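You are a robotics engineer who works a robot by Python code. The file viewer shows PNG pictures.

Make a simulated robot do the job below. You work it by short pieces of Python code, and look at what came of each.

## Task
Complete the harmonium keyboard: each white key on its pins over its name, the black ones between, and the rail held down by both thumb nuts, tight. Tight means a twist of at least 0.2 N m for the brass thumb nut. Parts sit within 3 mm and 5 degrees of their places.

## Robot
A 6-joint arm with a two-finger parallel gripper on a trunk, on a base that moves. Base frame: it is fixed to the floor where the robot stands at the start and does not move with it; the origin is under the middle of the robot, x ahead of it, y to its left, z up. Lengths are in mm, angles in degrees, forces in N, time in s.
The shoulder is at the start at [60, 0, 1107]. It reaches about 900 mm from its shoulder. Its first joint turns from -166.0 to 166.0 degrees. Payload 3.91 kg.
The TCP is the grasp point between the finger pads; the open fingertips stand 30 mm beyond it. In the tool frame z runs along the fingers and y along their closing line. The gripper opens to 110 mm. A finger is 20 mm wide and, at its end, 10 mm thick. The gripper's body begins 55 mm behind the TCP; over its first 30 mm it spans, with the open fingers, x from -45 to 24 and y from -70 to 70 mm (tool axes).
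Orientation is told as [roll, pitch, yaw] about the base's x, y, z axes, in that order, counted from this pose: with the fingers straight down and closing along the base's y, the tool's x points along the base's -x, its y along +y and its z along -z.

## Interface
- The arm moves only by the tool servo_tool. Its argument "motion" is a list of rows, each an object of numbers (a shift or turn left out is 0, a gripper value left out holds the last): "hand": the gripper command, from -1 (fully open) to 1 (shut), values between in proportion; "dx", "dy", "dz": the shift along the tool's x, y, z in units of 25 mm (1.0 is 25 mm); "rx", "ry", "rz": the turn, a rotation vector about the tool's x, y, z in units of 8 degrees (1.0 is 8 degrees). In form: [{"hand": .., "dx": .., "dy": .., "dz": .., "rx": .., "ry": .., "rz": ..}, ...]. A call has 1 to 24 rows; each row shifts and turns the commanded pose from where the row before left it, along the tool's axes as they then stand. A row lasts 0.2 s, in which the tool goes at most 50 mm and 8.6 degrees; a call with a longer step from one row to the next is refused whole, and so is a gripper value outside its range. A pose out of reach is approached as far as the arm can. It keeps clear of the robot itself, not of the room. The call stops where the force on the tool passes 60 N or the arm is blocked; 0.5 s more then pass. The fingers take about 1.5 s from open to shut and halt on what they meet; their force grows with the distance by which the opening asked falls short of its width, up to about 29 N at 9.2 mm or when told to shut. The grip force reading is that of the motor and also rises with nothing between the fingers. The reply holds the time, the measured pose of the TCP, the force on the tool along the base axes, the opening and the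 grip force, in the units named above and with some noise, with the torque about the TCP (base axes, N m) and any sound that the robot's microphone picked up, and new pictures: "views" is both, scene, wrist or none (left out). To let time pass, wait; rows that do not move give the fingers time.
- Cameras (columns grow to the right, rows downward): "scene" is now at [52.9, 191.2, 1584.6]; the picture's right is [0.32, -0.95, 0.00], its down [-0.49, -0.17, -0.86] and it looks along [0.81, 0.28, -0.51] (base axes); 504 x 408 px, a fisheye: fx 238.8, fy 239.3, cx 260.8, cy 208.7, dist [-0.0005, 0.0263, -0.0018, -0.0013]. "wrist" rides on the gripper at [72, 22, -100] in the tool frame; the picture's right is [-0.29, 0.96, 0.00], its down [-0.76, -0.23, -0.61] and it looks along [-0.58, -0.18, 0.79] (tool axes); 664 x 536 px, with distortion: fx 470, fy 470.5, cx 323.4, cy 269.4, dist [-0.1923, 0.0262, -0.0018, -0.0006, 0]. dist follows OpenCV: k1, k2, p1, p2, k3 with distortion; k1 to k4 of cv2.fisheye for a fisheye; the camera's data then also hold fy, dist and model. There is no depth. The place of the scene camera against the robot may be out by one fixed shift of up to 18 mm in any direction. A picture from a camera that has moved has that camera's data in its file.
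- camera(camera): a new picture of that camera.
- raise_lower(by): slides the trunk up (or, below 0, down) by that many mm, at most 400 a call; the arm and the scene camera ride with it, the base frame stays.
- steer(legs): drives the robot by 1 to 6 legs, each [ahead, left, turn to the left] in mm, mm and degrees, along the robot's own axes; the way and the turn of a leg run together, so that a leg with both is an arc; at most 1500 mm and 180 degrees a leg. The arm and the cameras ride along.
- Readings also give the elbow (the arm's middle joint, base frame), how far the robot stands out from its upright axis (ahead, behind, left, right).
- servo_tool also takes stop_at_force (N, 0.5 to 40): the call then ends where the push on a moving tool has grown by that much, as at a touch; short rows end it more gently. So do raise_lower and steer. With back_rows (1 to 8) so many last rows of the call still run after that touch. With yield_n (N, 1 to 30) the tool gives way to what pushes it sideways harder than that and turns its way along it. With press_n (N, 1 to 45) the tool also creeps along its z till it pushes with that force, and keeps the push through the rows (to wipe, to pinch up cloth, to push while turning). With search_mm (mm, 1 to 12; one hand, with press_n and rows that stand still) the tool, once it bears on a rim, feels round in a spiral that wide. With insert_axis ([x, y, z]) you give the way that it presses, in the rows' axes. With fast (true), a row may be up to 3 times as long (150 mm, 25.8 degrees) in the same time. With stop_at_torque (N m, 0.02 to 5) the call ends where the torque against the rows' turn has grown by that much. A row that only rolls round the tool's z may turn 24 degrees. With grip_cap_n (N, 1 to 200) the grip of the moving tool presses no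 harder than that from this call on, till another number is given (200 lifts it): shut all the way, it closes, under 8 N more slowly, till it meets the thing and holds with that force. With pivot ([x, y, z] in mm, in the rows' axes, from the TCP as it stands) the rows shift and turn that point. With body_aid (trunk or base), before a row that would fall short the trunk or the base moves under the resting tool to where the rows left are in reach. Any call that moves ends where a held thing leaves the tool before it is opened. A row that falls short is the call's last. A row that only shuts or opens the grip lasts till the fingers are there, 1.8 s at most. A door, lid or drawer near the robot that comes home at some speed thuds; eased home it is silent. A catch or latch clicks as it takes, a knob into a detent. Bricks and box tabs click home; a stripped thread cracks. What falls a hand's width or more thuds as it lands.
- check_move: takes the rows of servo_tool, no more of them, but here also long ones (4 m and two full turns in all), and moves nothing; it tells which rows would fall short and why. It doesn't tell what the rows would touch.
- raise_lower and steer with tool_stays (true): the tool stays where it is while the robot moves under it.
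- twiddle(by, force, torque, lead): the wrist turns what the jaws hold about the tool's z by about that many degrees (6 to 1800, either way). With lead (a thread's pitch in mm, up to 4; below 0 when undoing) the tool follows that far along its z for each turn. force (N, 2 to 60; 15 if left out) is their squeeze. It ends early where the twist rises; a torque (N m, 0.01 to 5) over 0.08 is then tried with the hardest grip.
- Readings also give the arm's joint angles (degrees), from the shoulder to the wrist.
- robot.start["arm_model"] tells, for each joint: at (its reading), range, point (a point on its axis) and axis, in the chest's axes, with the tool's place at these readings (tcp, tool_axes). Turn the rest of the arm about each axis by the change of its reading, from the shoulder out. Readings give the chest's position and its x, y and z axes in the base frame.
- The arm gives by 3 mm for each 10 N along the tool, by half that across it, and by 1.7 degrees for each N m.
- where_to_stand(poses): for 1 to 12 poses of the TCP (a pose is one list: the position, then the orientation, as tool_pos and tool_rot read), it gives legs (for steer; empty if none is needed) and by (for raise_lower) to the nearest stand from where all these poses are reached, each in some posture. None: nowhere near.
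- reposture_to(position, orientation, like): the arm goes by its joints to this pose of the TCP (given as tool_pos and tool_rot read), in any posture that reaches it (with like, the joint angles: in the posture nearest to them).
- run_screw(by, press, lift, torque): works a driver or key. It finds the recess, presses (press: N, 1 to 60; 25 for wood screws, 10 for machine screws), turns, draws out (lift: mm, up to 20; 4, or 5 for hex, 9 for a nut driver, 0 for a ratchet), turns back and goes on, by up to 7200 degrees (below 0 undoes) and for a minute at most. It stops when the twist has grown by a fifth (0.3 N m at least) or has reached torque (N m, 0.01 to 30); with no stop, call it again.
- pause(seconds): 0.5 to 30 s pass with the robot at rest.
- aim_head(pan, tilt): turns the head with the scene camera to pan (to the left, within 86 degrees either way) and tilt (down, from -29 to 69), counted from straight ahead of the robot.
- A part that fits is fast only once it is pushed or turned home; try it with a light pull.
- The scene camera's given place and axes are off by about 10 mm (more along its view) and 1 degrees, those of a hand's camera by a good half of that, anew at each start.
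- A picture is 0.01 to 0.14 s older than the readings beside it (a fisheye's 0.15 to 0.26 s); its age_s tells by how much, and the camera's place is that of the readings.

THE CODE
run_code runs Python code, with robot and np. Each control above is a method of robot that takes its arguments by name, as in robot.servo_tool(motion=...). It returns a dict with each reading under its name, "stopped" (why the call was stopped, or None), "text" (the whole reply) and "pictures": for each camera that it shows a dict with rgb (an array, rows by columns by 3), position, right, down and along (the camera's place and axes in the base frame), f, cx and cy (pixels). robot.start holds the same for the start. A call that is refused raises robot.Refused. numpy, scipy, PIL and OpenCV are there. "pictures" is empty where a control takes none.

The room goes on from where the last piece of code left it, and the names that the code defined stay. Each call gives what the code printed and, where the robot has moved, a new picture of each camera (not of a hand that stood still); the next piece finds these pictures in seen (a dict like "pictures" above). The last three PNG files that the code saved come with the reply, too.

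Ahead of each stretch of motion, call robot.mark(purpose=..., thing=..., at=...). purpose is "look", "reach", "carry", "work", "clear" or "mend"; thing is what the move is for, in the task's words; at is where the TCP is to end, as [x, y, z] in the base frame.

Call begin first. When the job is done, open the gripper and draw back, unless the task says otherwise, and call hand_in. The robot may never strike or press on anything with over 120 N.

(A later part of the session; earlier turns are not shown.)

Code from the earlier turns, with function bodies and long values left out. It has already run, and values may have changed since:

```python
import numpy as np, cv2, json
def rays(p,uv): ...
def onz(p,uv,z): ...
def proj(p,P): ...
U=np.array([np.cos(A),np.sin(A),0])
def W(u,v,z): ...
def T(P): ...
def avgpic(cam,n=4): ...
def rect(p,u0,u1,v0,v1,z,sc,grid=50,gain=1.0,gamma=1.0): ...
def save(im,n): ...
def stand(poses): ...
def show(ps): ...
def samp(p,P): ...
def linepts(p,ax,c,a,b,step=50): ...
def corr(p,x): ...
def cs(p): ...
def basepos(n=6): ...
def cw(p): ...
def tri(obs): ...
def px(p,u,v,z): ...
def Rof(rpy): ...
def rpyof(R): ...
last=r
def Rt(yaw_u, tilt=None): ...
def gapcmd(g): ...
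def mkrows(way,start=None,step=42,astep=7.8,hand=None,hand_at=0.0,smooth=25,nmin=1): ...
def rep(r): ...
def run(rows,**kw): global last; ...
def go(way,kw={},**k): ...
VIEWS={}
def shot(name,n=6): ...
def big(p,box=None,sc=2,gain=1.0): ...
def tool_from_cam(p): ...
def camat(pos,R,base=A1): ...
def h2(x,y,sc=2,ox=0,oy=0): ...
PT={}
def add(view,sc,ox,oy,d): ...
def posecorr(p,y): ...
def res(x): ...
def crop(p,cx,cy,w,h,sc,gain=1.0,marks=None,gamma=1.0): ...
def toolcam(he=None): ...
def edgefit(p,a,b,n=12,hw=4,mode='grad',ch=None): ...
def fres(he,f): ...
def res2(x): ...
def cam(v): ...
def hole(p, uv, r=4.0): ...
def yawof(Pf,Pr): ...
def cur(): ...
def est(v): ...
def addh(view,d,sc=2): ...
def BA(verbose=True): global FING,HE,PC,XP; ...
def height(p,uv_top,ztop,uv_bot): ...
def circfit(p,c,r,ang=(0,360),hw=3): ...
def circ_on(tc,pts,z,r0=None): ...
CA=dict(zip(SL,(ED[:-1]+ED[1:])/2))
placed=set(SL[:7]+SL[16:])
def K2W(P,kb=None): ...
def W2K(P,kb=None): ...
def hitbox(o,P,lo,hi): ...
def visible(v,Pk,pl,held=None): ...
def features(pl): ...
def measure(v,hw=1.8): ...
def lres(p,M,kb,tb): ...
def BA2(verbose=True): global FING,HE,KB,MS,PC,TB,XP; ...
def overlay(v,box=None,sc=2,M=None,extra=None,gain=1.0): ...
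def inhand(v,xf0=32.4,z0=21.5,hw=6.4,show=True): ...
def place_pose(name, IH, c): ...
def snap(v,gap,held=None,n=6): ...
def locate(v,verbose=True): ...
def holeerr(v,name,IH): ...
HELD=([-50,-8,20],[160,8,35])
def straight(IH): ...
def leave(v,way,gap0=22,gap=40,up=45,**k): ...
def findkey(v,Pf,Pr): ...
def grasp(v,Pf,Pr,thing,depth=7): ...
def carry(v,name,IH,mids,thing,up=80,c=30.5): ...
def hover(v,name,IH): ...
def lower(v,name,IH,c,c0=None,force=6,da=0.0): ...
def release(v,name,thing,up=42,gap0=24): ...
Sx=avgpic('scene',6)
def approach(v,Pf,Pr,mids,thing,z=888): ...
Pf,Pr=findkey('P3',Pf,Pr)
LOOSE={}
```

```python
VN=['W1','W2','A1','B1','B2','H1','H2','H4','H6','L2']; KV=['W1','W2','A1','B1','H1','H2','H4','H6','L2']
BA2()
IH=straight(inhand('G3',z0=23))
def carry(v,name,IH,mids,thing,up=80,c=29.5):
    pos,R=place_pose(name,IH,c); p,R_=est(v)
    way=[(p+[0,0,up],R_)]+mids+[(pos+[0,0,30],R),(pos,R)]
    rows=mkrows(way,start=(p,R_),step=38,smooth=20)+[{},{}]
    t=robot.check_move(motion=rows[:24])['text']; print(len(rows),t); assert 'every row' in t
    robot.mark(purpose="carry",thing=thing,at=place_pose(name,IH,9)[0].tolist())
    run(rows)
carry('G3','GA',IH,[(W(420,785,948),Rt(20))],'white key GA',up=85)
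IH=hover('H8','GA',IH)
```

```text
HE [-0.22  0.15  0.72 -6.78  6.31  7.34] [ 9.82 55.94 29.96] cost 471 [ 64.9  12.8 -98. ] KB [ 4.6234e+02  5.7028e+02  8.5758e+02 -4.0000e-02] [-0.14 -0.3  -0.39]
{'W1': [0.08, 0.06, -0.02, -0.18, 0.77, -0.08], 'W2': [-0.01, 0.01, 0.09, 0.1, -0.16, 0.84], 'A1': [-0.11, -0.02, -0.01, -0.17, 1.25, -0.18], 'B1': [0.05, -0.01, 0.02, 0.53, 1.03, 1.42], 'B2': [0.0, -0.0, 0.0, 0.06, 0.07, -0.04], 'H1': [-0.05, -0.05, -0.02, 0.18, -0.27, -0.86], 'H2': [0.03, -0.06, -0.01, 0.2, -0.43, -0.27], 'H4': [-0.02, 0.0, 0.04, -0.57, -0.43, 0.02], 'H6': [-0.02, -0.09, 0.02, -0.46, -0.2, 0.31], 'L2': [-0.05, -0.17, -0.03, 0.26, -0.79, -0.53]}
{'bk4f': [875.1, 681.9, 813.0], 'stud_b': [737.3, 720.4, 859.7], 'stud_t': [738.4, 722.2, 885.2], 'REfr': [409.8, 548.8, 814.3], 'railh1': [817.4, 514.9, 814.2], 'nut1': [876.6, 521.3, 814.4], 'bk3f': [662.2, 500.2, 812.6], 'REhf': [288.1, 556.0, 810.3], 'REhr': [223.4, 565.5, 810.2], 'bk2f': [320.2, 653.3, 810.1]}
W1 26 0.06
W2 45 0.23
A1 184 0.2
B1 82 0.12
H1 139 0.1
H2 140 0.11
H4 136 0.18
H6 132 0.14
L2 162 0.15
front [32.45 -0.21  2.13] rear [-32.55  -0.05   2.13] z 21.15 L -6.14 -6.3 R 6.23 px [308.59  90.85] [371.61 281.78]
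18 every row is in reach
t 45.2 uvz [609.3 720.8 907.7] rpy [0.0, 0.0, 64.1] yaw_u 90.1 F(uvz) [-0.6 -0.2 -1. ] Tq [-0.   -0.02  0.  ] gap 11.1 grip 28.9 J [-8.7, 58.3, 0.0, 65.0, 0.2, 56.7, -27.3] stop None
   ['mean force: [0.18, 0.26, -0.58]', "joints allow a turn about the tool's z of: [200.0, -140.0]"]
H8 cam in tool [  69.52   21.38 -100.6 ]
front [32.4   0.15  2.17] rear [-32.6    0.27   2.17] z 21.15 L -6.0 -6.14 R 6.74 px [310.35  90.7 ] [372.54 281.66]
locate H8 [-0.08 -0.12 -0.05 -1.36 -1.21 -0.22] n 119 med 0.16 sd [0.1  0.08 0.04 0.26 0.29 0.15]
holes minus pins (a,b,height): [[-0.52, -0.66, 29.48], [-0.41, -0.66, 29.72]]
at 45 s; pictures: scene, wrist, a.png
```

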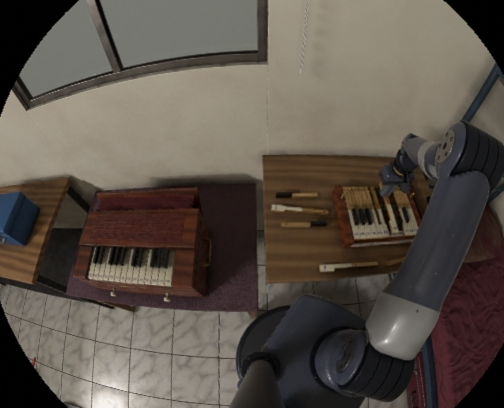

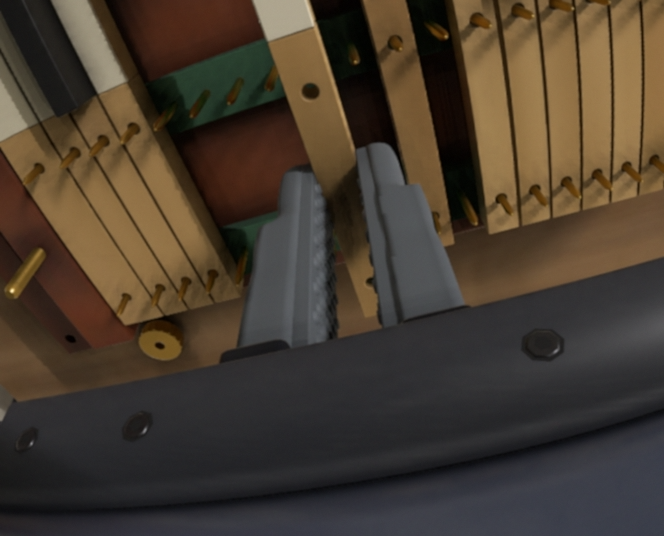

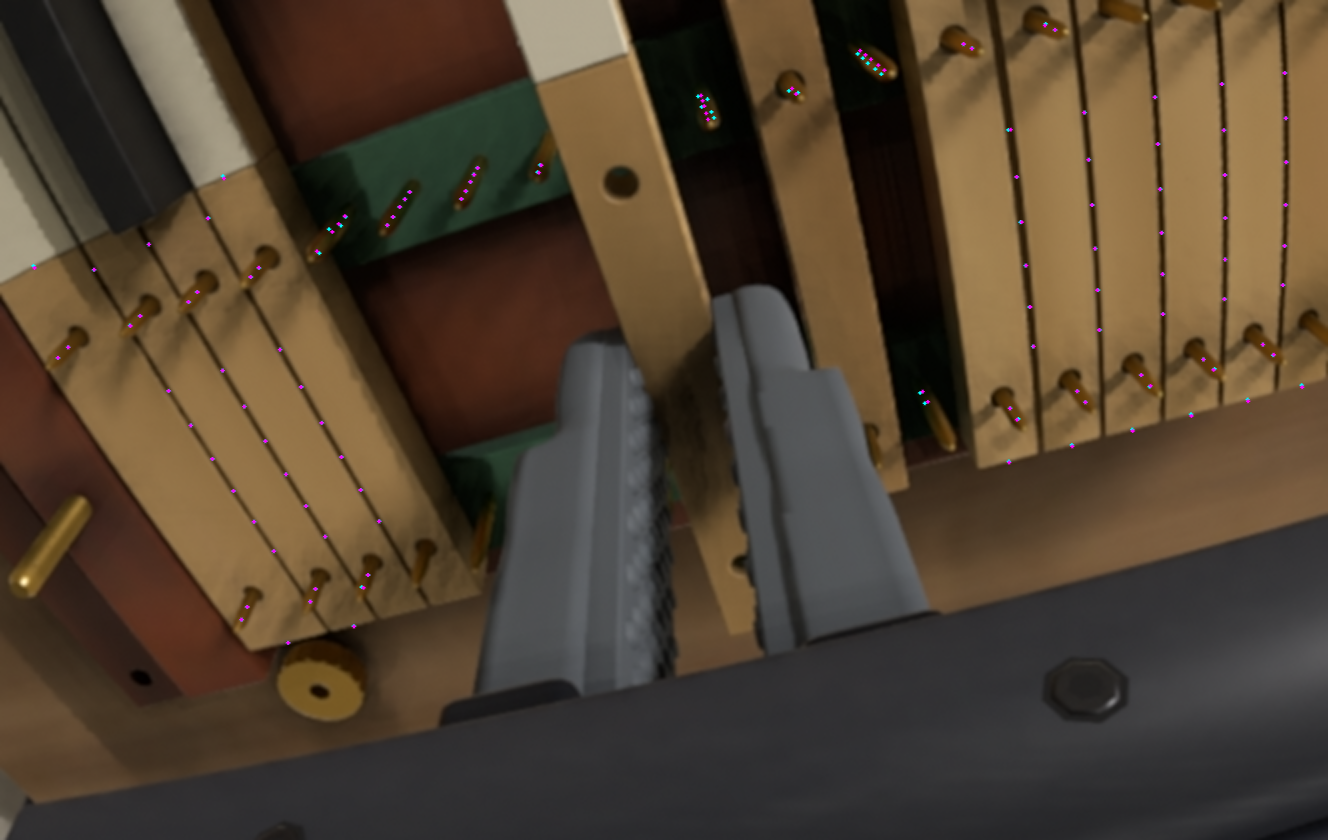

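```python
def check(v,name,IH,scene=False):
    snap(v,12,HELD); locate(v); H=holeerr(v,name,IH); save(big(VIEWS[v],(200,0,520,330),3),'a.png')
    print('front end a-error',round((H[0][0]-CA[name])+(H[0][0]-H[1][0])*120/65,2))
    if scene: scenepic()
def scenepic():
    Sx=avgpic('scene',6); save(rect(cs(Sx),430,780,540,800,857,3,grid=0,gain=1.3),'b.png')
lower('H8','GA',IH,16,c0=27,force=8,da=0.1)
check('H9','GA',IH)
```

```text
t 46.9 uvz [609.2 722.3 893.2] rpy [0.0, 0.1, 64.0] yaw_u 90.0 F(uvz) [-1.  -1.5  0.8] Tq [ 0.    0.04 -0.01] gap 11.1 grip 29.0 J [-8.7, 59.9, 0.0, 64.6, 0.2, 55.4, -27.3] stop None
   ["joints allow a turn about the tool's z of: [200.0, -140.0]"]
H9 cam in tool [  72.11   20.43 -100.77]
locate H9 [ 0.03 -0.06  0.01 -0.17  0.25 -0.7 ] n 111 med 0.15 sd [0.08 0.07 0.04 0.22 0.22 0.13]
holes minus pins (a,b,height): [[0.34, 0.16, 14.72], [0.41, 0.16, 14.91]]
front end a-error 0.2
at 47 s; pictures: scene, wrist, a.png
```

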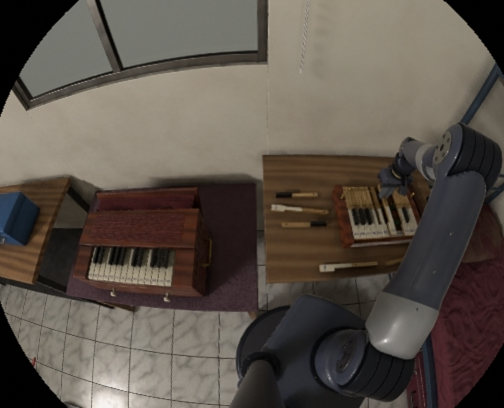

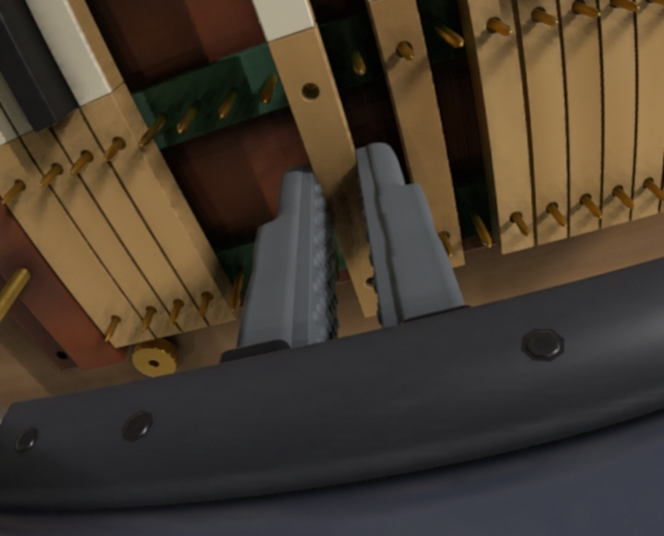

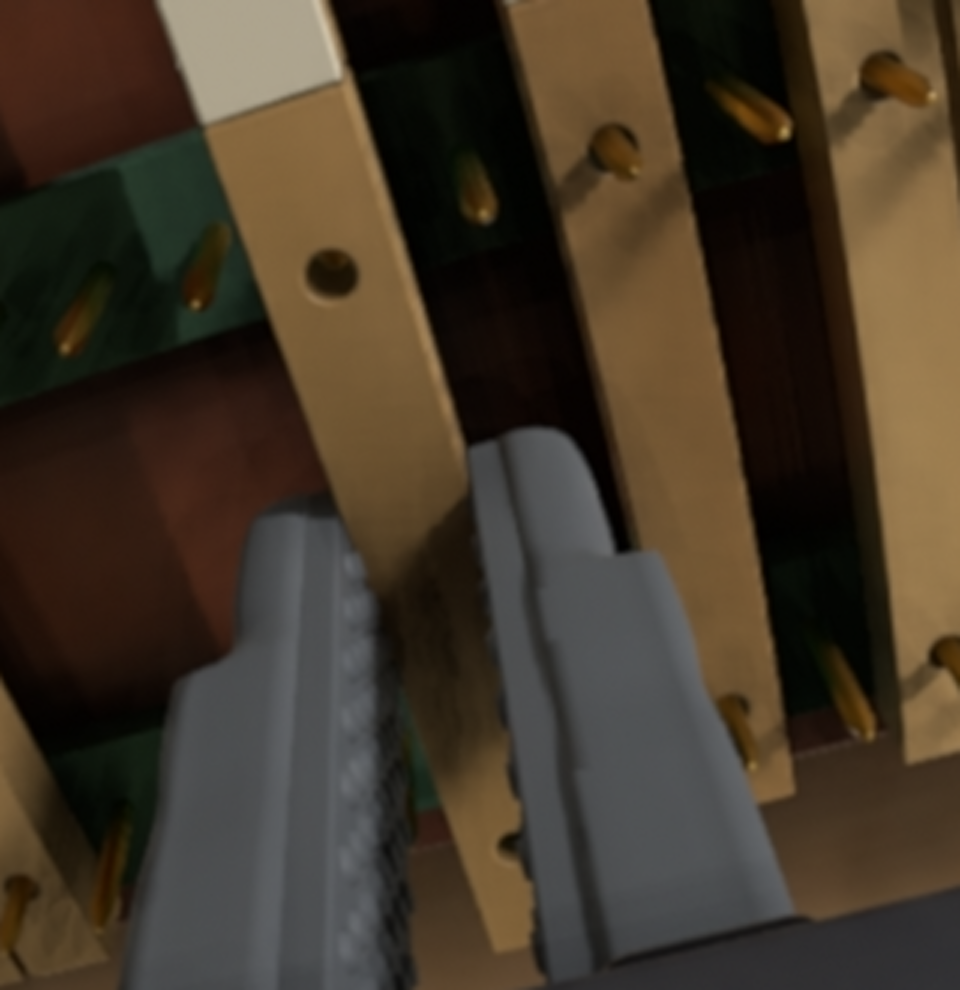

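```python
lower('H9','GA',IH,10.3,force=5,da=0.25)
check('H10','GA',IH)
I3=inhand('H10',IH[0][0],IH[0][2])
if not last['stopped'] and last['ft_force'][2]<2.5 and abs(I3[0][0]-IH[0][0])<0.5:
    release('H10','GA','white key GA')
    snap('L3',24); locate('L3'); save(overlay('L3',None,2,MS['L3']),'a.png')
scenepic()
```

```text
t 47.6 uvz [608.8 722.7 888.9] rpy [0.0, 0.1, 64.0] yaw_u 90.0 F(uvz) [-0.5  0.4 -0.1] Tq [-0.    0.01  0.  ] gap 11.1 grip 29.3 J [-8.7, 60.4, 0.0, 64.6, 0.2, 54.9, -27.3] stop None
   ["joints allow a turn about the tool's z of: [200.0, -140.0]"]
H10 cam in tool [ 72.6   20.53 -99.97]
locate H10 [-0.04 -0.17 -0.06  0.07  0.16 -0.25] n 110 med 0.18 sd [0.09 0.08 0.05 0.24 0.22 0.13]
holes minus pins (a,b,height): [[0.21, 0.14, 10.09], [0.35, 0.14, 10.29]]
front end a-error -0.03
front [32.4   0.14  2.23] rear [-32.6    0.18   2.23] z 21.1 L -6.03 -6.17 R 6.74 px [309.35  91.69] [372.1  281.82]
t 49.0 uvz [608.2 721.1 931.9] rpy [0.0, 0.1, 64.0] yaw_u 90.0 F(uvz) [-0.   0.5 -0.1] Tq [-0.02  0.01  0.  ] gap 24.2 grip 0.1 J [-8.8, 56.1, 0.0, 64.6, 0.2, 59.4, -27.2] stop None
   ["joints allow a turn about the tool's z of: [200.0, -140.0]"]
L3 cam in tool [  71.26   20.74 -100.28]
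locate L3 [-0.03 -0.04 -0.02 -0.36  0.57 -0.92] n 136 med 0.15 sd [0.09 0.08 0.04 0.27 0.3  0.14]
at 49 s; pictures: scene, wrist, a.png, b.png
```

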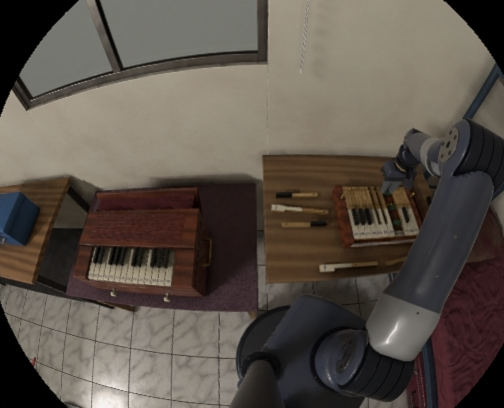

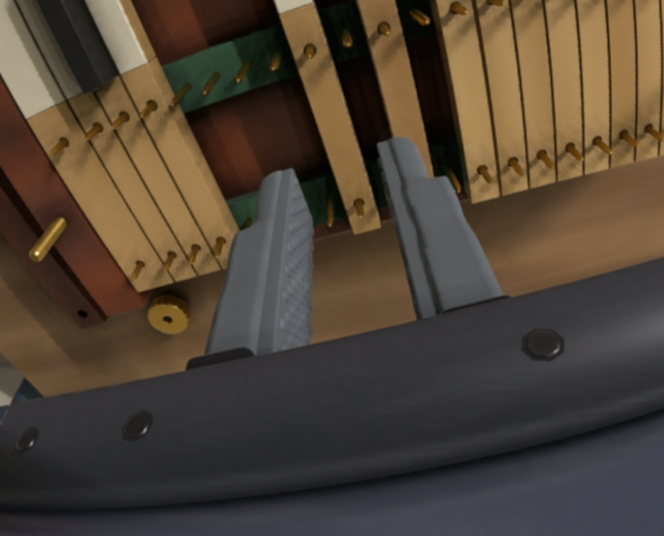

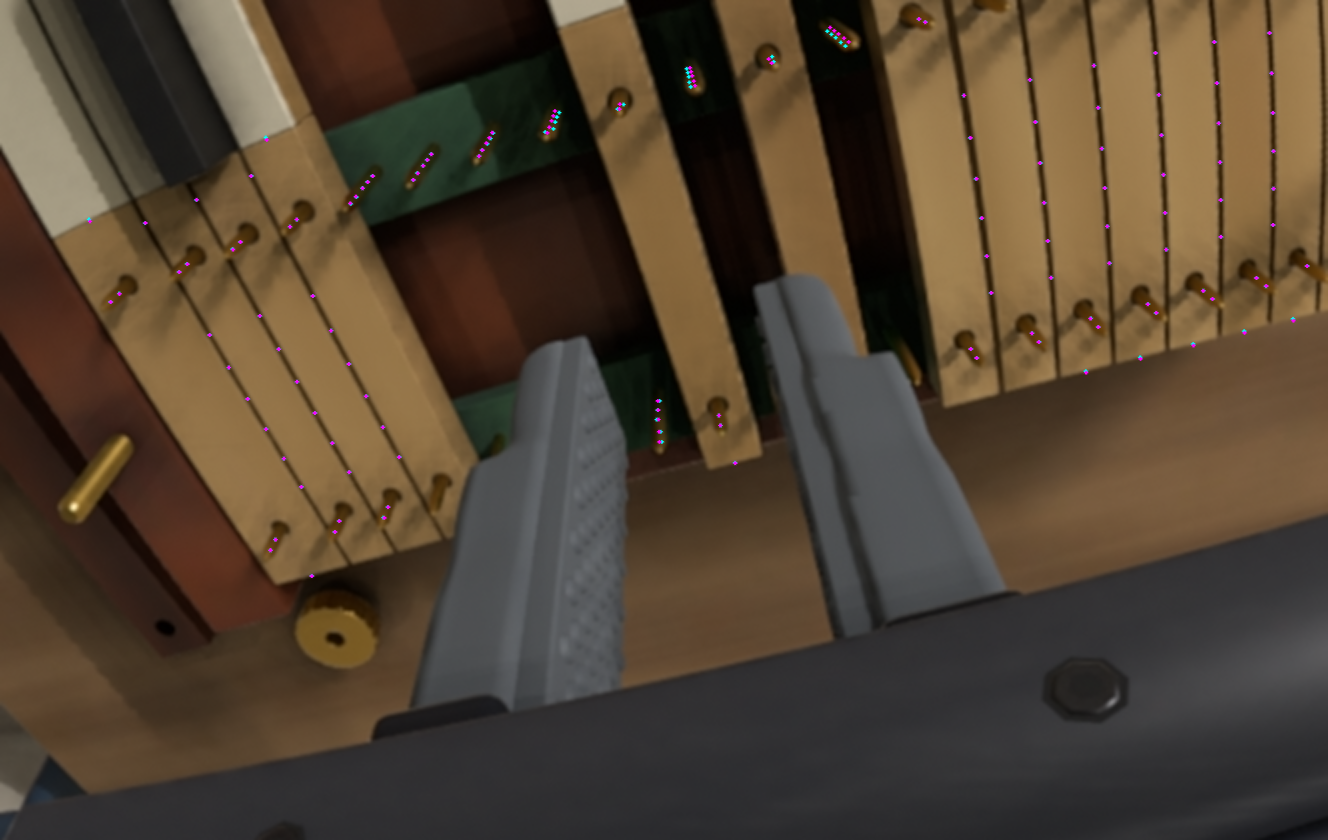

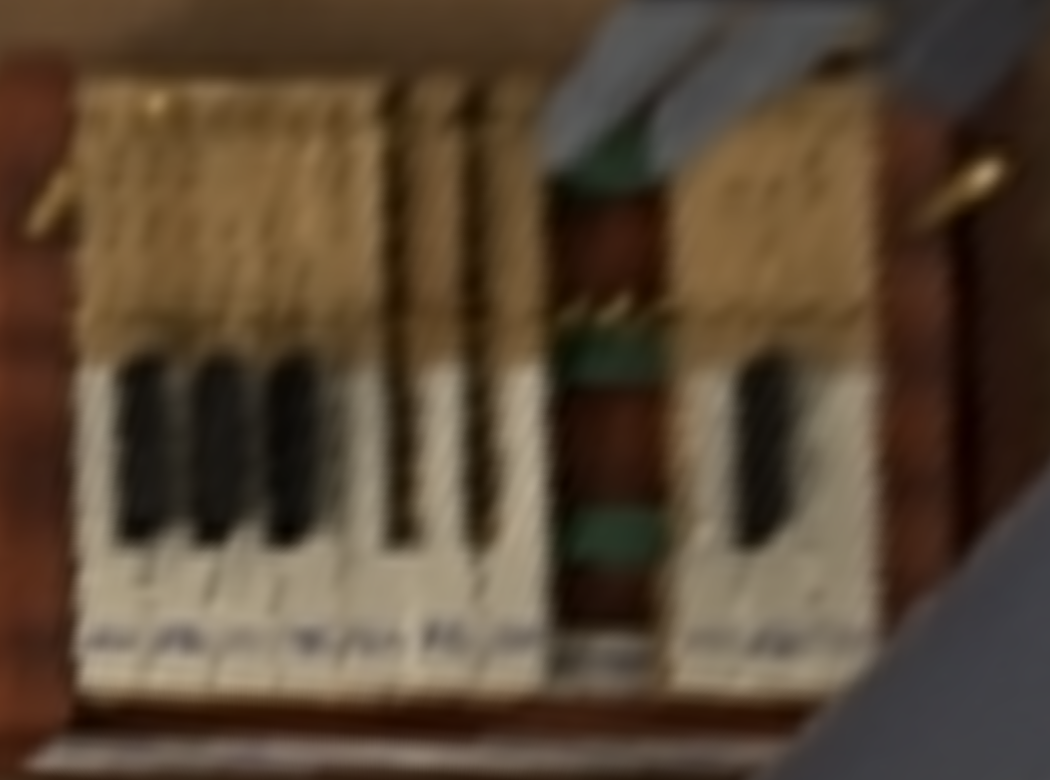

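```python
Pf,Pr=onz(cam('W1'),[h2(974,79,3,250,0),h2(824,232,3,250,0)],811.5); print(T(Pf),T(Pr),np.linalg.norm(Pf-Pr))
approach('L3',Pf,Pr,[(W(510,530,935),Rt(10))],'white key MA')
snap('P4',40); save(big(VIEWS['P4']),'a.png'); Pf,Pr=findkey('P4',Pf,Pr)
```

```text
[471.06444287 499.09168112 811.5       ] [535.99031074 497.82872822 811.5       ] 64.93815033850804
13 every row is in reach
t 52.2 uvz [502.9 496.7 889.6] rpy [-0.2, -0.2, -26.8] yaw_u -0.8 F(uvz) [ 0.1 -0.3  0.9] Tq [-0.04  0.   -0.02] gap 40.2 grip 0.1 J [-7.1, 37.9, 0.0, 117.5, -0.5, 24.7, 62.5] stop None
   ["joints allow a turn about the tool's z of: [110.0, -230.0]"]
P4 cam in tool [ 68.98  22.22 -99.02]
holes [471.4 497.3 810.4] [536.4 496.  810.4] radii 2.2 2.09 yaw -1.16 moved [ 0.3 -1.8 -1.1] [ 0.4 -1.9 -1.1]
at 52 s; pictures: scene, wrist, a.png
```

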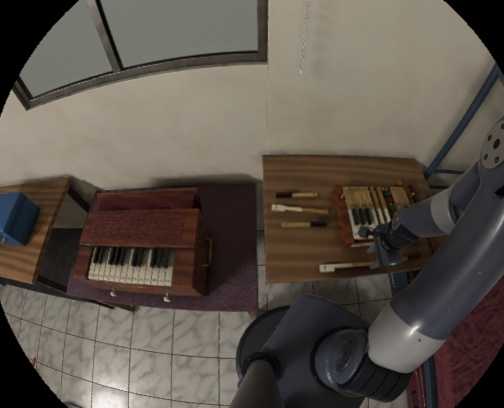

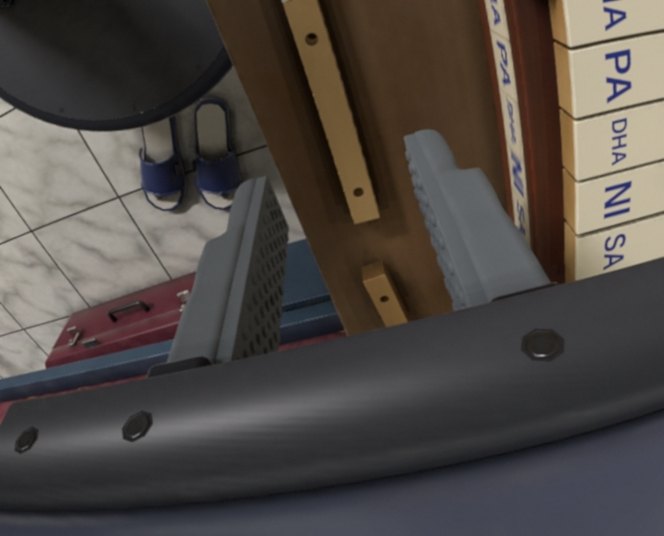

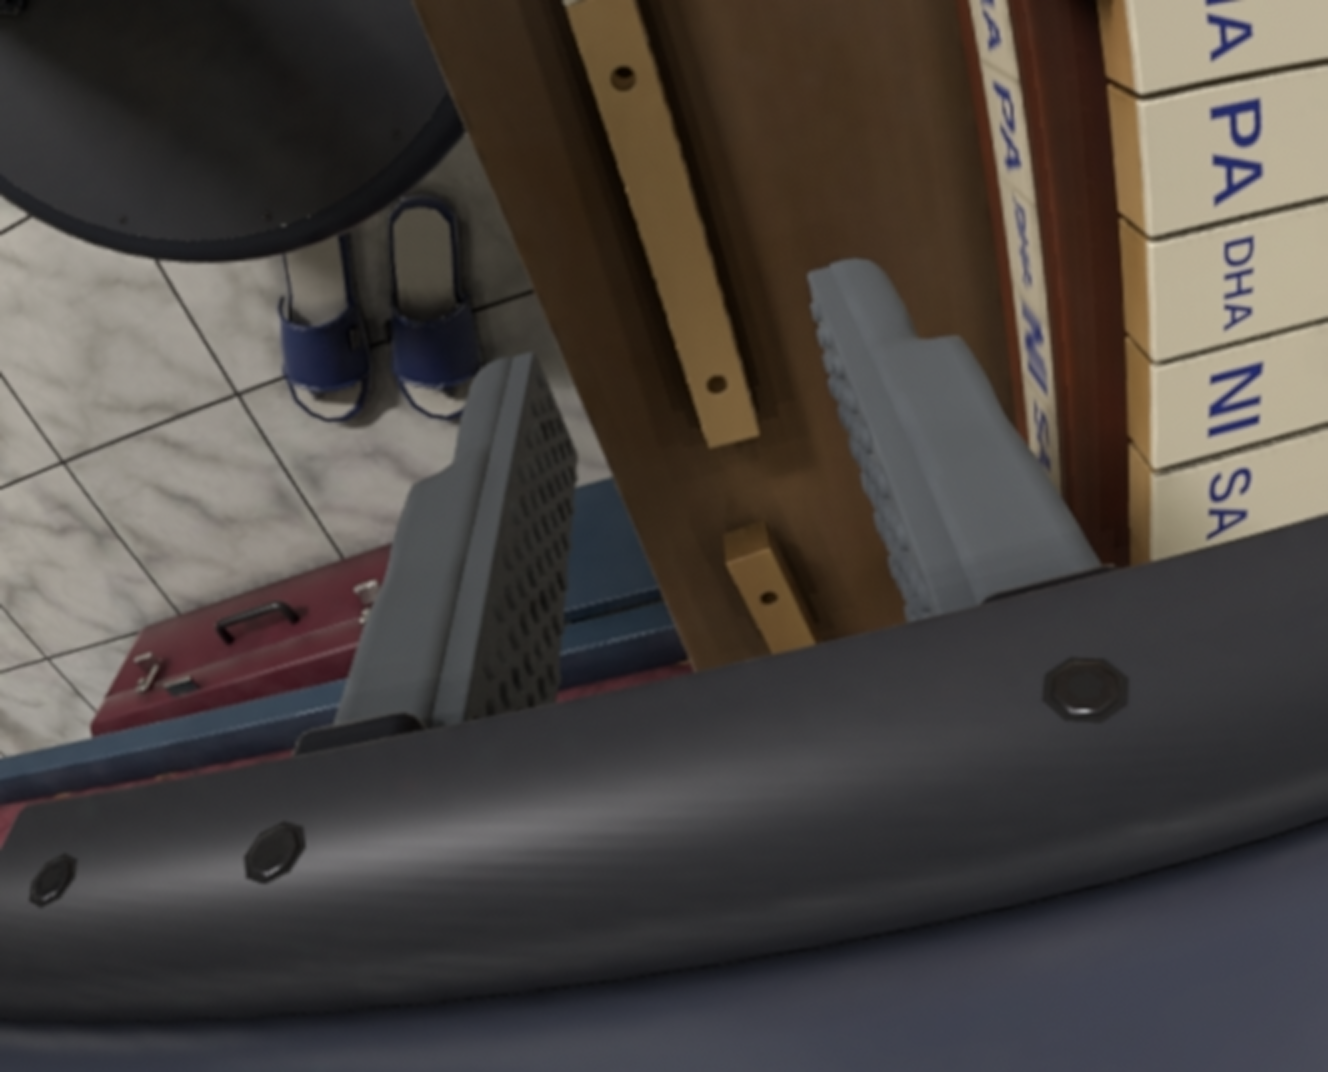

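```python
LOOSE['bk3']=np.array([onz(cam('W1'),h2(553,528,3,250,0),811.5)[0],onz(cam('P4'),h2(768,597),810.5)[0]]); print(T(LOOSE['bk3']),np.linalg.norm(LOOSE['bk3'][0]-LOOSE['bk3'][1]))
grasp('P4',Pf,Pr,'white key MA',depth=6.5)
snap('G4',12,HELD); IH=straight(inhand('G4',z0=23,hw=6.1)); save(big(VIEWS['G4'],(200,0,520,330),3),'b.png')
assert 9<last['finger_gap']<13 and 19<IH[0][2]<26
carry('G4','MA',IH,[(W(540,560,945),Rt(25))],'white key MA',up=80)
IH=hover('H11','MA',IH)
```

```text
[[662.19644342 501.04000612 811.5       ]
 [597.98308843 492.19957379 810.5       ]] 64.82675529830864
t 54.2 uvz [502.4 496.  834.4] rpy [-0.1, -0.1, -27.3] yaw_u -1.3 F(uvz) [-0.1  0.4  0.1] Tq [ 0.    0.01 -0.02] gap 10.6 grip 29.1 J [-7.3, 48.2, 0.0, 116.5, -0.3, 15.2, 63.1] stop None
   ['mean force: [-0.16, 0.03, -0.15]', "joints allow a turn about the tool's z of: [110.0, -230.0]"]
G4 cam in tool [  70.96   22.53 -100.06]
front [32.79 -0.31  2.24] rear [-3.221e+01  1.000e-02  2.240e+00] z 22.62 L -6.04 -5.92 R 6.14 px [307.74  88.06] [370.86 278.13]
18 every row is in reach
t 57.9 uvz [621.7 725.1 909.2] rpy [0.3, -0.1, 64.2] yaw_u 90.2 F(uvz) [ 0.6 -0.4 -0.1] Tq [ 0.   -0.01  0.  ] gap 10.5 grip 29.2 J [-7.6, 59.4, 0.0, 62.5, 0.4, 58.0, -28.6] stop None
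   ['mean force: [0.13, 0.49, -0.46]', "joints allow a turn about the tool's z of: [200.0, -140.0]"]
H11 cam in tool [ 72.28  20.36 -99.72]
front [ 3.272e+01 -2.000e-02  2.140e+00] rear [-32.28   0.18   2.14] z 23.06 L -5.99 -5.88 R 6.32 px [309.42  87.44] [371.68 277.36]
locate H11 [ 0.01 -0.04 -0.03 -0.78  0.03 -0.81] n 103 med 0.17 sd [0.09 0.08 0.04 0.26 0.26 0.13]
holes minus pins (a,b,height): [[-0.13, 1.98, 27.52], [-0.31, 1.98, 27.85]]
at 58 s; pictures: scene, wrist, b.png, a.png
```

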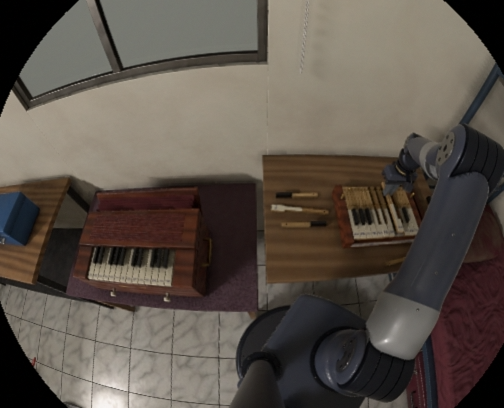

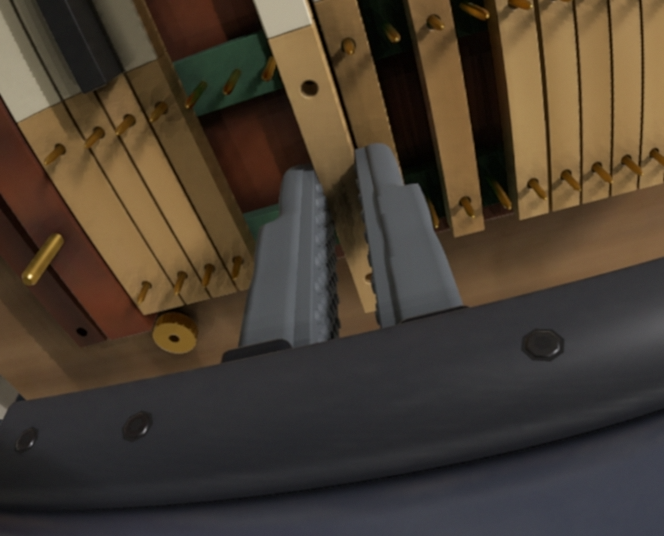

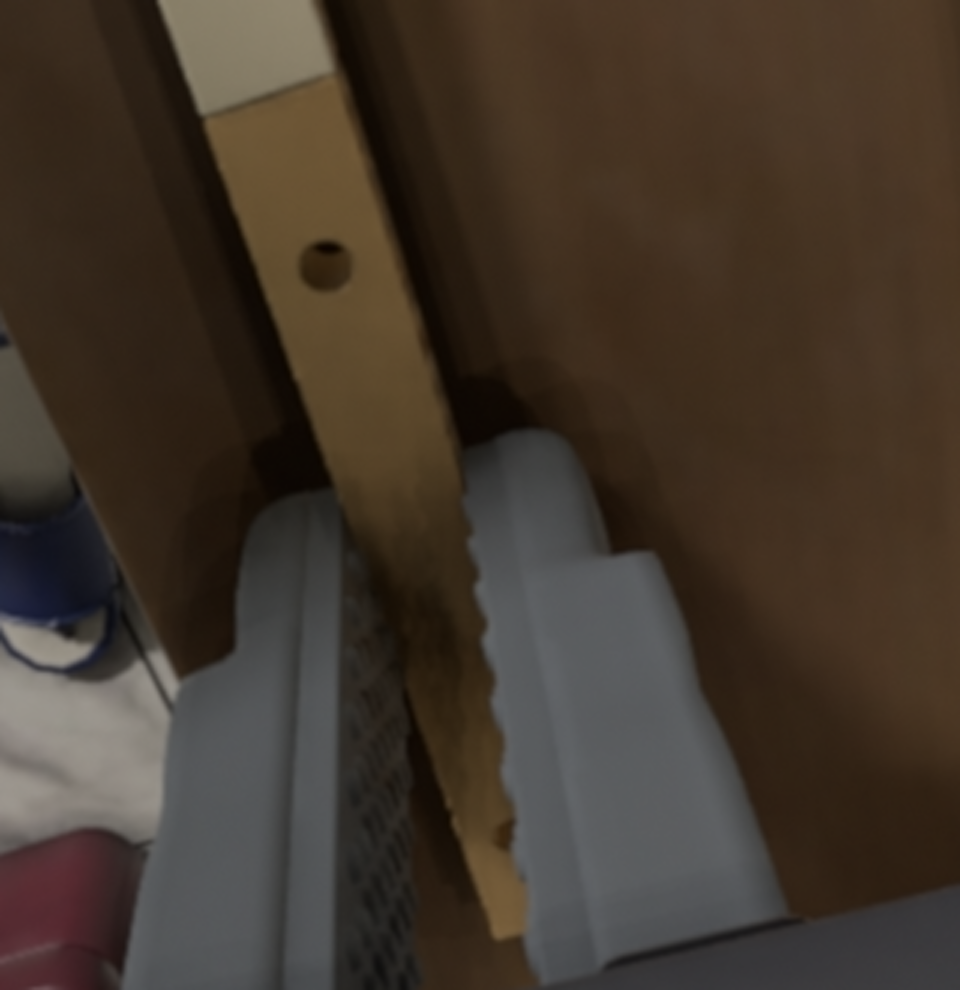

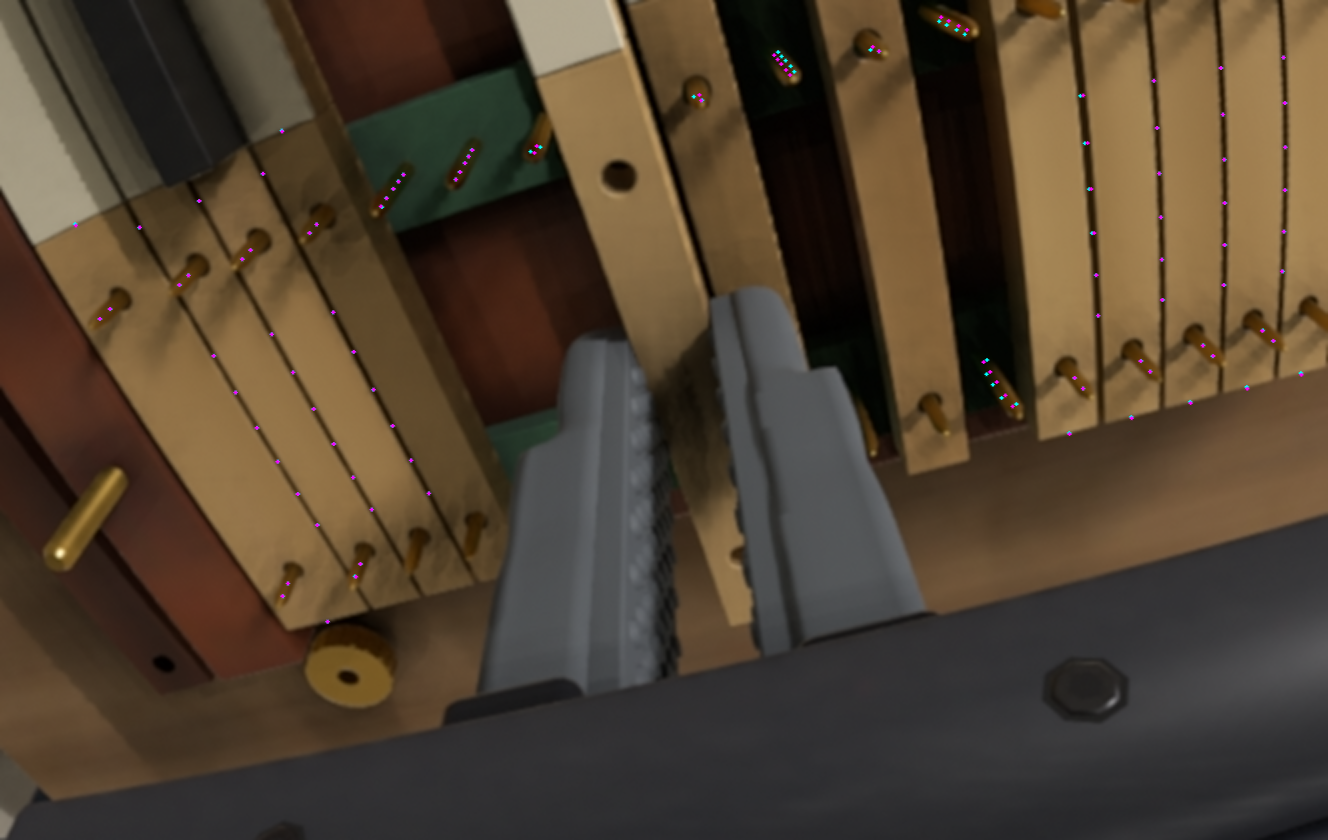

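```python
def err(v,name,IH):
    tp,tR=est(v); H=W2K([tp+tR@IH[0],tp+tR@IH[1]])-[[CA[name],120,0],[CA[name],185,0]]; return np.linalg.norm(H[:,:2],axis=1).max()
def onpins(v,name,IH,da=0.0,c=16):
    if err(v,name,IH)>1.3:
        pos,R=place_pose(name,IH,26.2); go([(pos+da*U,R)],start=est(v),nmin=2)
        v=v+'b'; check(v,name,IH)
        if err(v,name,IH)>1.6: return v,False
    h=W2K([est(v)[0]+est(v)[1]@IH[0]])[0][2]
    lower(v,name,IH,c,c0=min(h-0.5,26.5),force=8,da=da)
    v=v+'c'; check(v,name,IH); return v,not last['stopped']
v,ok=onpins('H11','MA',IH,da=0.15)
```

```text
t 58.6 uvz [621.9 723.8 907.9] rpy [0.3, 0.5, 64.2] yaw_u 90.2 F(uvz) [-0.5  0.3 -0.5] Tq [0.01 0.   0.02] gap 10.5 grip 28.6 J [-7.7, 59.7, 0.0, 62.2, 0.1, 58.6, -28.4] stop None
   ["joints allow a turn about the tool's z of: [200.0, -140.0]"]
H11b cam in tool [ 70.81  21.13 -99.18]
locate H11b [ 0.02 -0.1  -0.06 -0.59 -0.92 -0.13] n 104 med 0.21 sd [0.09 0.09 0.04 0.28 0.27 0.14]
holes minus pins (a,b,height): [[0.13, 1.08, 26.72], [0.05, 1.08, 26.39]]
front end a-error 0.29
t 60.3 uvz [620.7 721.8 897.1] rpy [-0.3, -0.1, 64.2] yaw_u 90.2 F(uvz) [0.5 0.4 0.4] Tq [ 0.02 -0.02  0.  ] gap 10.5 grip 29.0 J [-7.7, 60.2, 0.0, 63.4, -0.2, 56.2, -28.2] stop None
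   ["joints allow a turn about the tool's z of: [200.0, -140.0]"]
H11bc cam in tool [ 71.14  21.32 -99.44]
locate H11bc [ 0.13  0.01  0.09  0.85 -0.87 -0.26] n 104 med 0.26 sd [0.11 0.08 0.05 0.25 0.3  0.16]
holes minus pins (a,b,height): [[-0.34, -0.64, 15.51], [-0.51, -0.64, 15.68]]
front end a-error -0.0
at 60 s; pictures: scene, wrist, a.png
```

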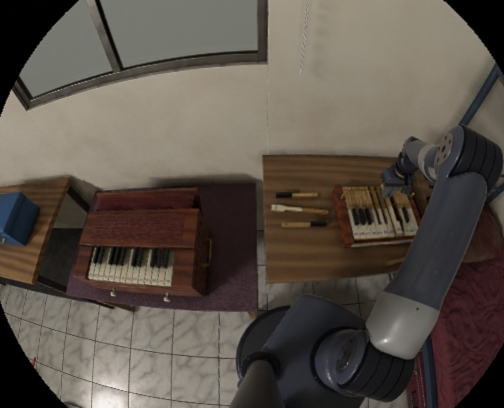

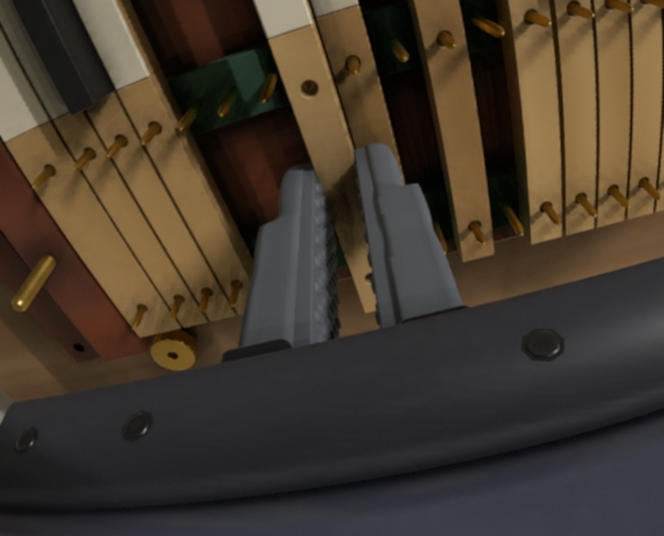

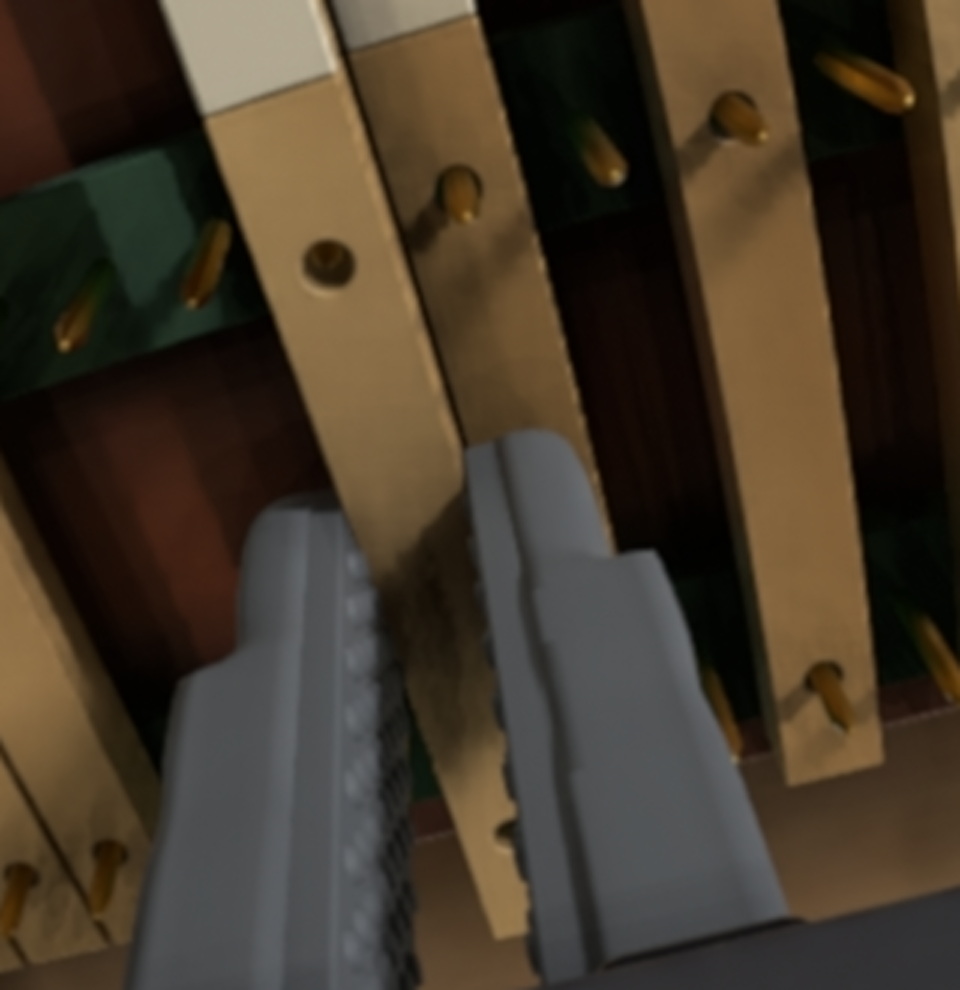

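```python
def finish(v,name,IH,thing,da=0.0,tag='L'):
    depth=30-IH[0][2]
    h=W2K([est(v)[0]+est(v)[1]@IH[0]])[0][2]
    lower(v,name,IH,depth+1.5,c0=h-0.3,force=5,da=da)
    v=v+'d'; check(v,name,IH)
    I3=inhand(v,IH[0][0],IH[0][2])
    if not last['stopped'] and last['ft_force'][2]<2.5 and abs(I3[0][0]-IH[0][0])<0.5 and abs(I3[0][2]-IH[0][2])<1.0:
        release(v,name,thing)
        snap(tag,24); locate(tag); save(overlay(tag,None,2,MS[tag]),'a.png')
    scenepic(); return v
v=finish(v,'MA',IH,'white key MA',da=0.25,tag='L4')
```

```text
t 61.4 uvz [619.8 722.  889.9] rpy [-0.3, 0.0, 64.2] yaw_u 90.2 F(uvz) [ 0.3  0.6 -0.1] Tq [-0.01  0.    0.03] gap 10.5 grip 29.1 J [-7.7, 61.0, 0.0, 63.3, -0.2, 55.7, -28.2] stop None
   ["joints allow a turn about the tool's z of: [200.0, -140.0]"]
H11bcd cam in tool [  71.96   19.89 -100.31]
locate H11bcd [ 0.19  0.05  0.09  0.99 -0.12 -0.64] n 102 med 0.28 sd [0.12 0.08 0.04 0.23 0.29 0.17]
holes minus pins (a,b,height): [[-0.14, -0.42, 8.88], [-0.36, -0.42, 8.98]]
front end a-error 0.27
front [32.62 -0.14  2.29] rear [-32.38   0.41   2.29] z 23.18 L -6.03 -5.96 R 6.14 px [309.16  88.  ] [371.76 277.28]
t 62.7 uvz [621.5 722.  931.7] rpy [-0.2, 0.2, 63.9] yaw_u 89.9 F(uvz) [ 0.1  0.  -0.3] Tq [-0.01  0.03 -0.02] gap 24.2 grip 0.1 J [-7.7, 56.9, 0.0, 62.9, -0.3, 60.2, -27.9] stop None
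   ["joints allow a turn about the tool's z of: [200.0, -140.0]"]
L4 cam in tool [ 72.22  21.79 -99.93]
locate L4 [-0.02 -0.19 -0.19 -0.08  0.9  -0.17] n 127 med 0.2 sd [0.1  0.09 0.04 0.33 0.31 0.15]
at 63 s; pictures: scene, wrist, a.png, b.png
```

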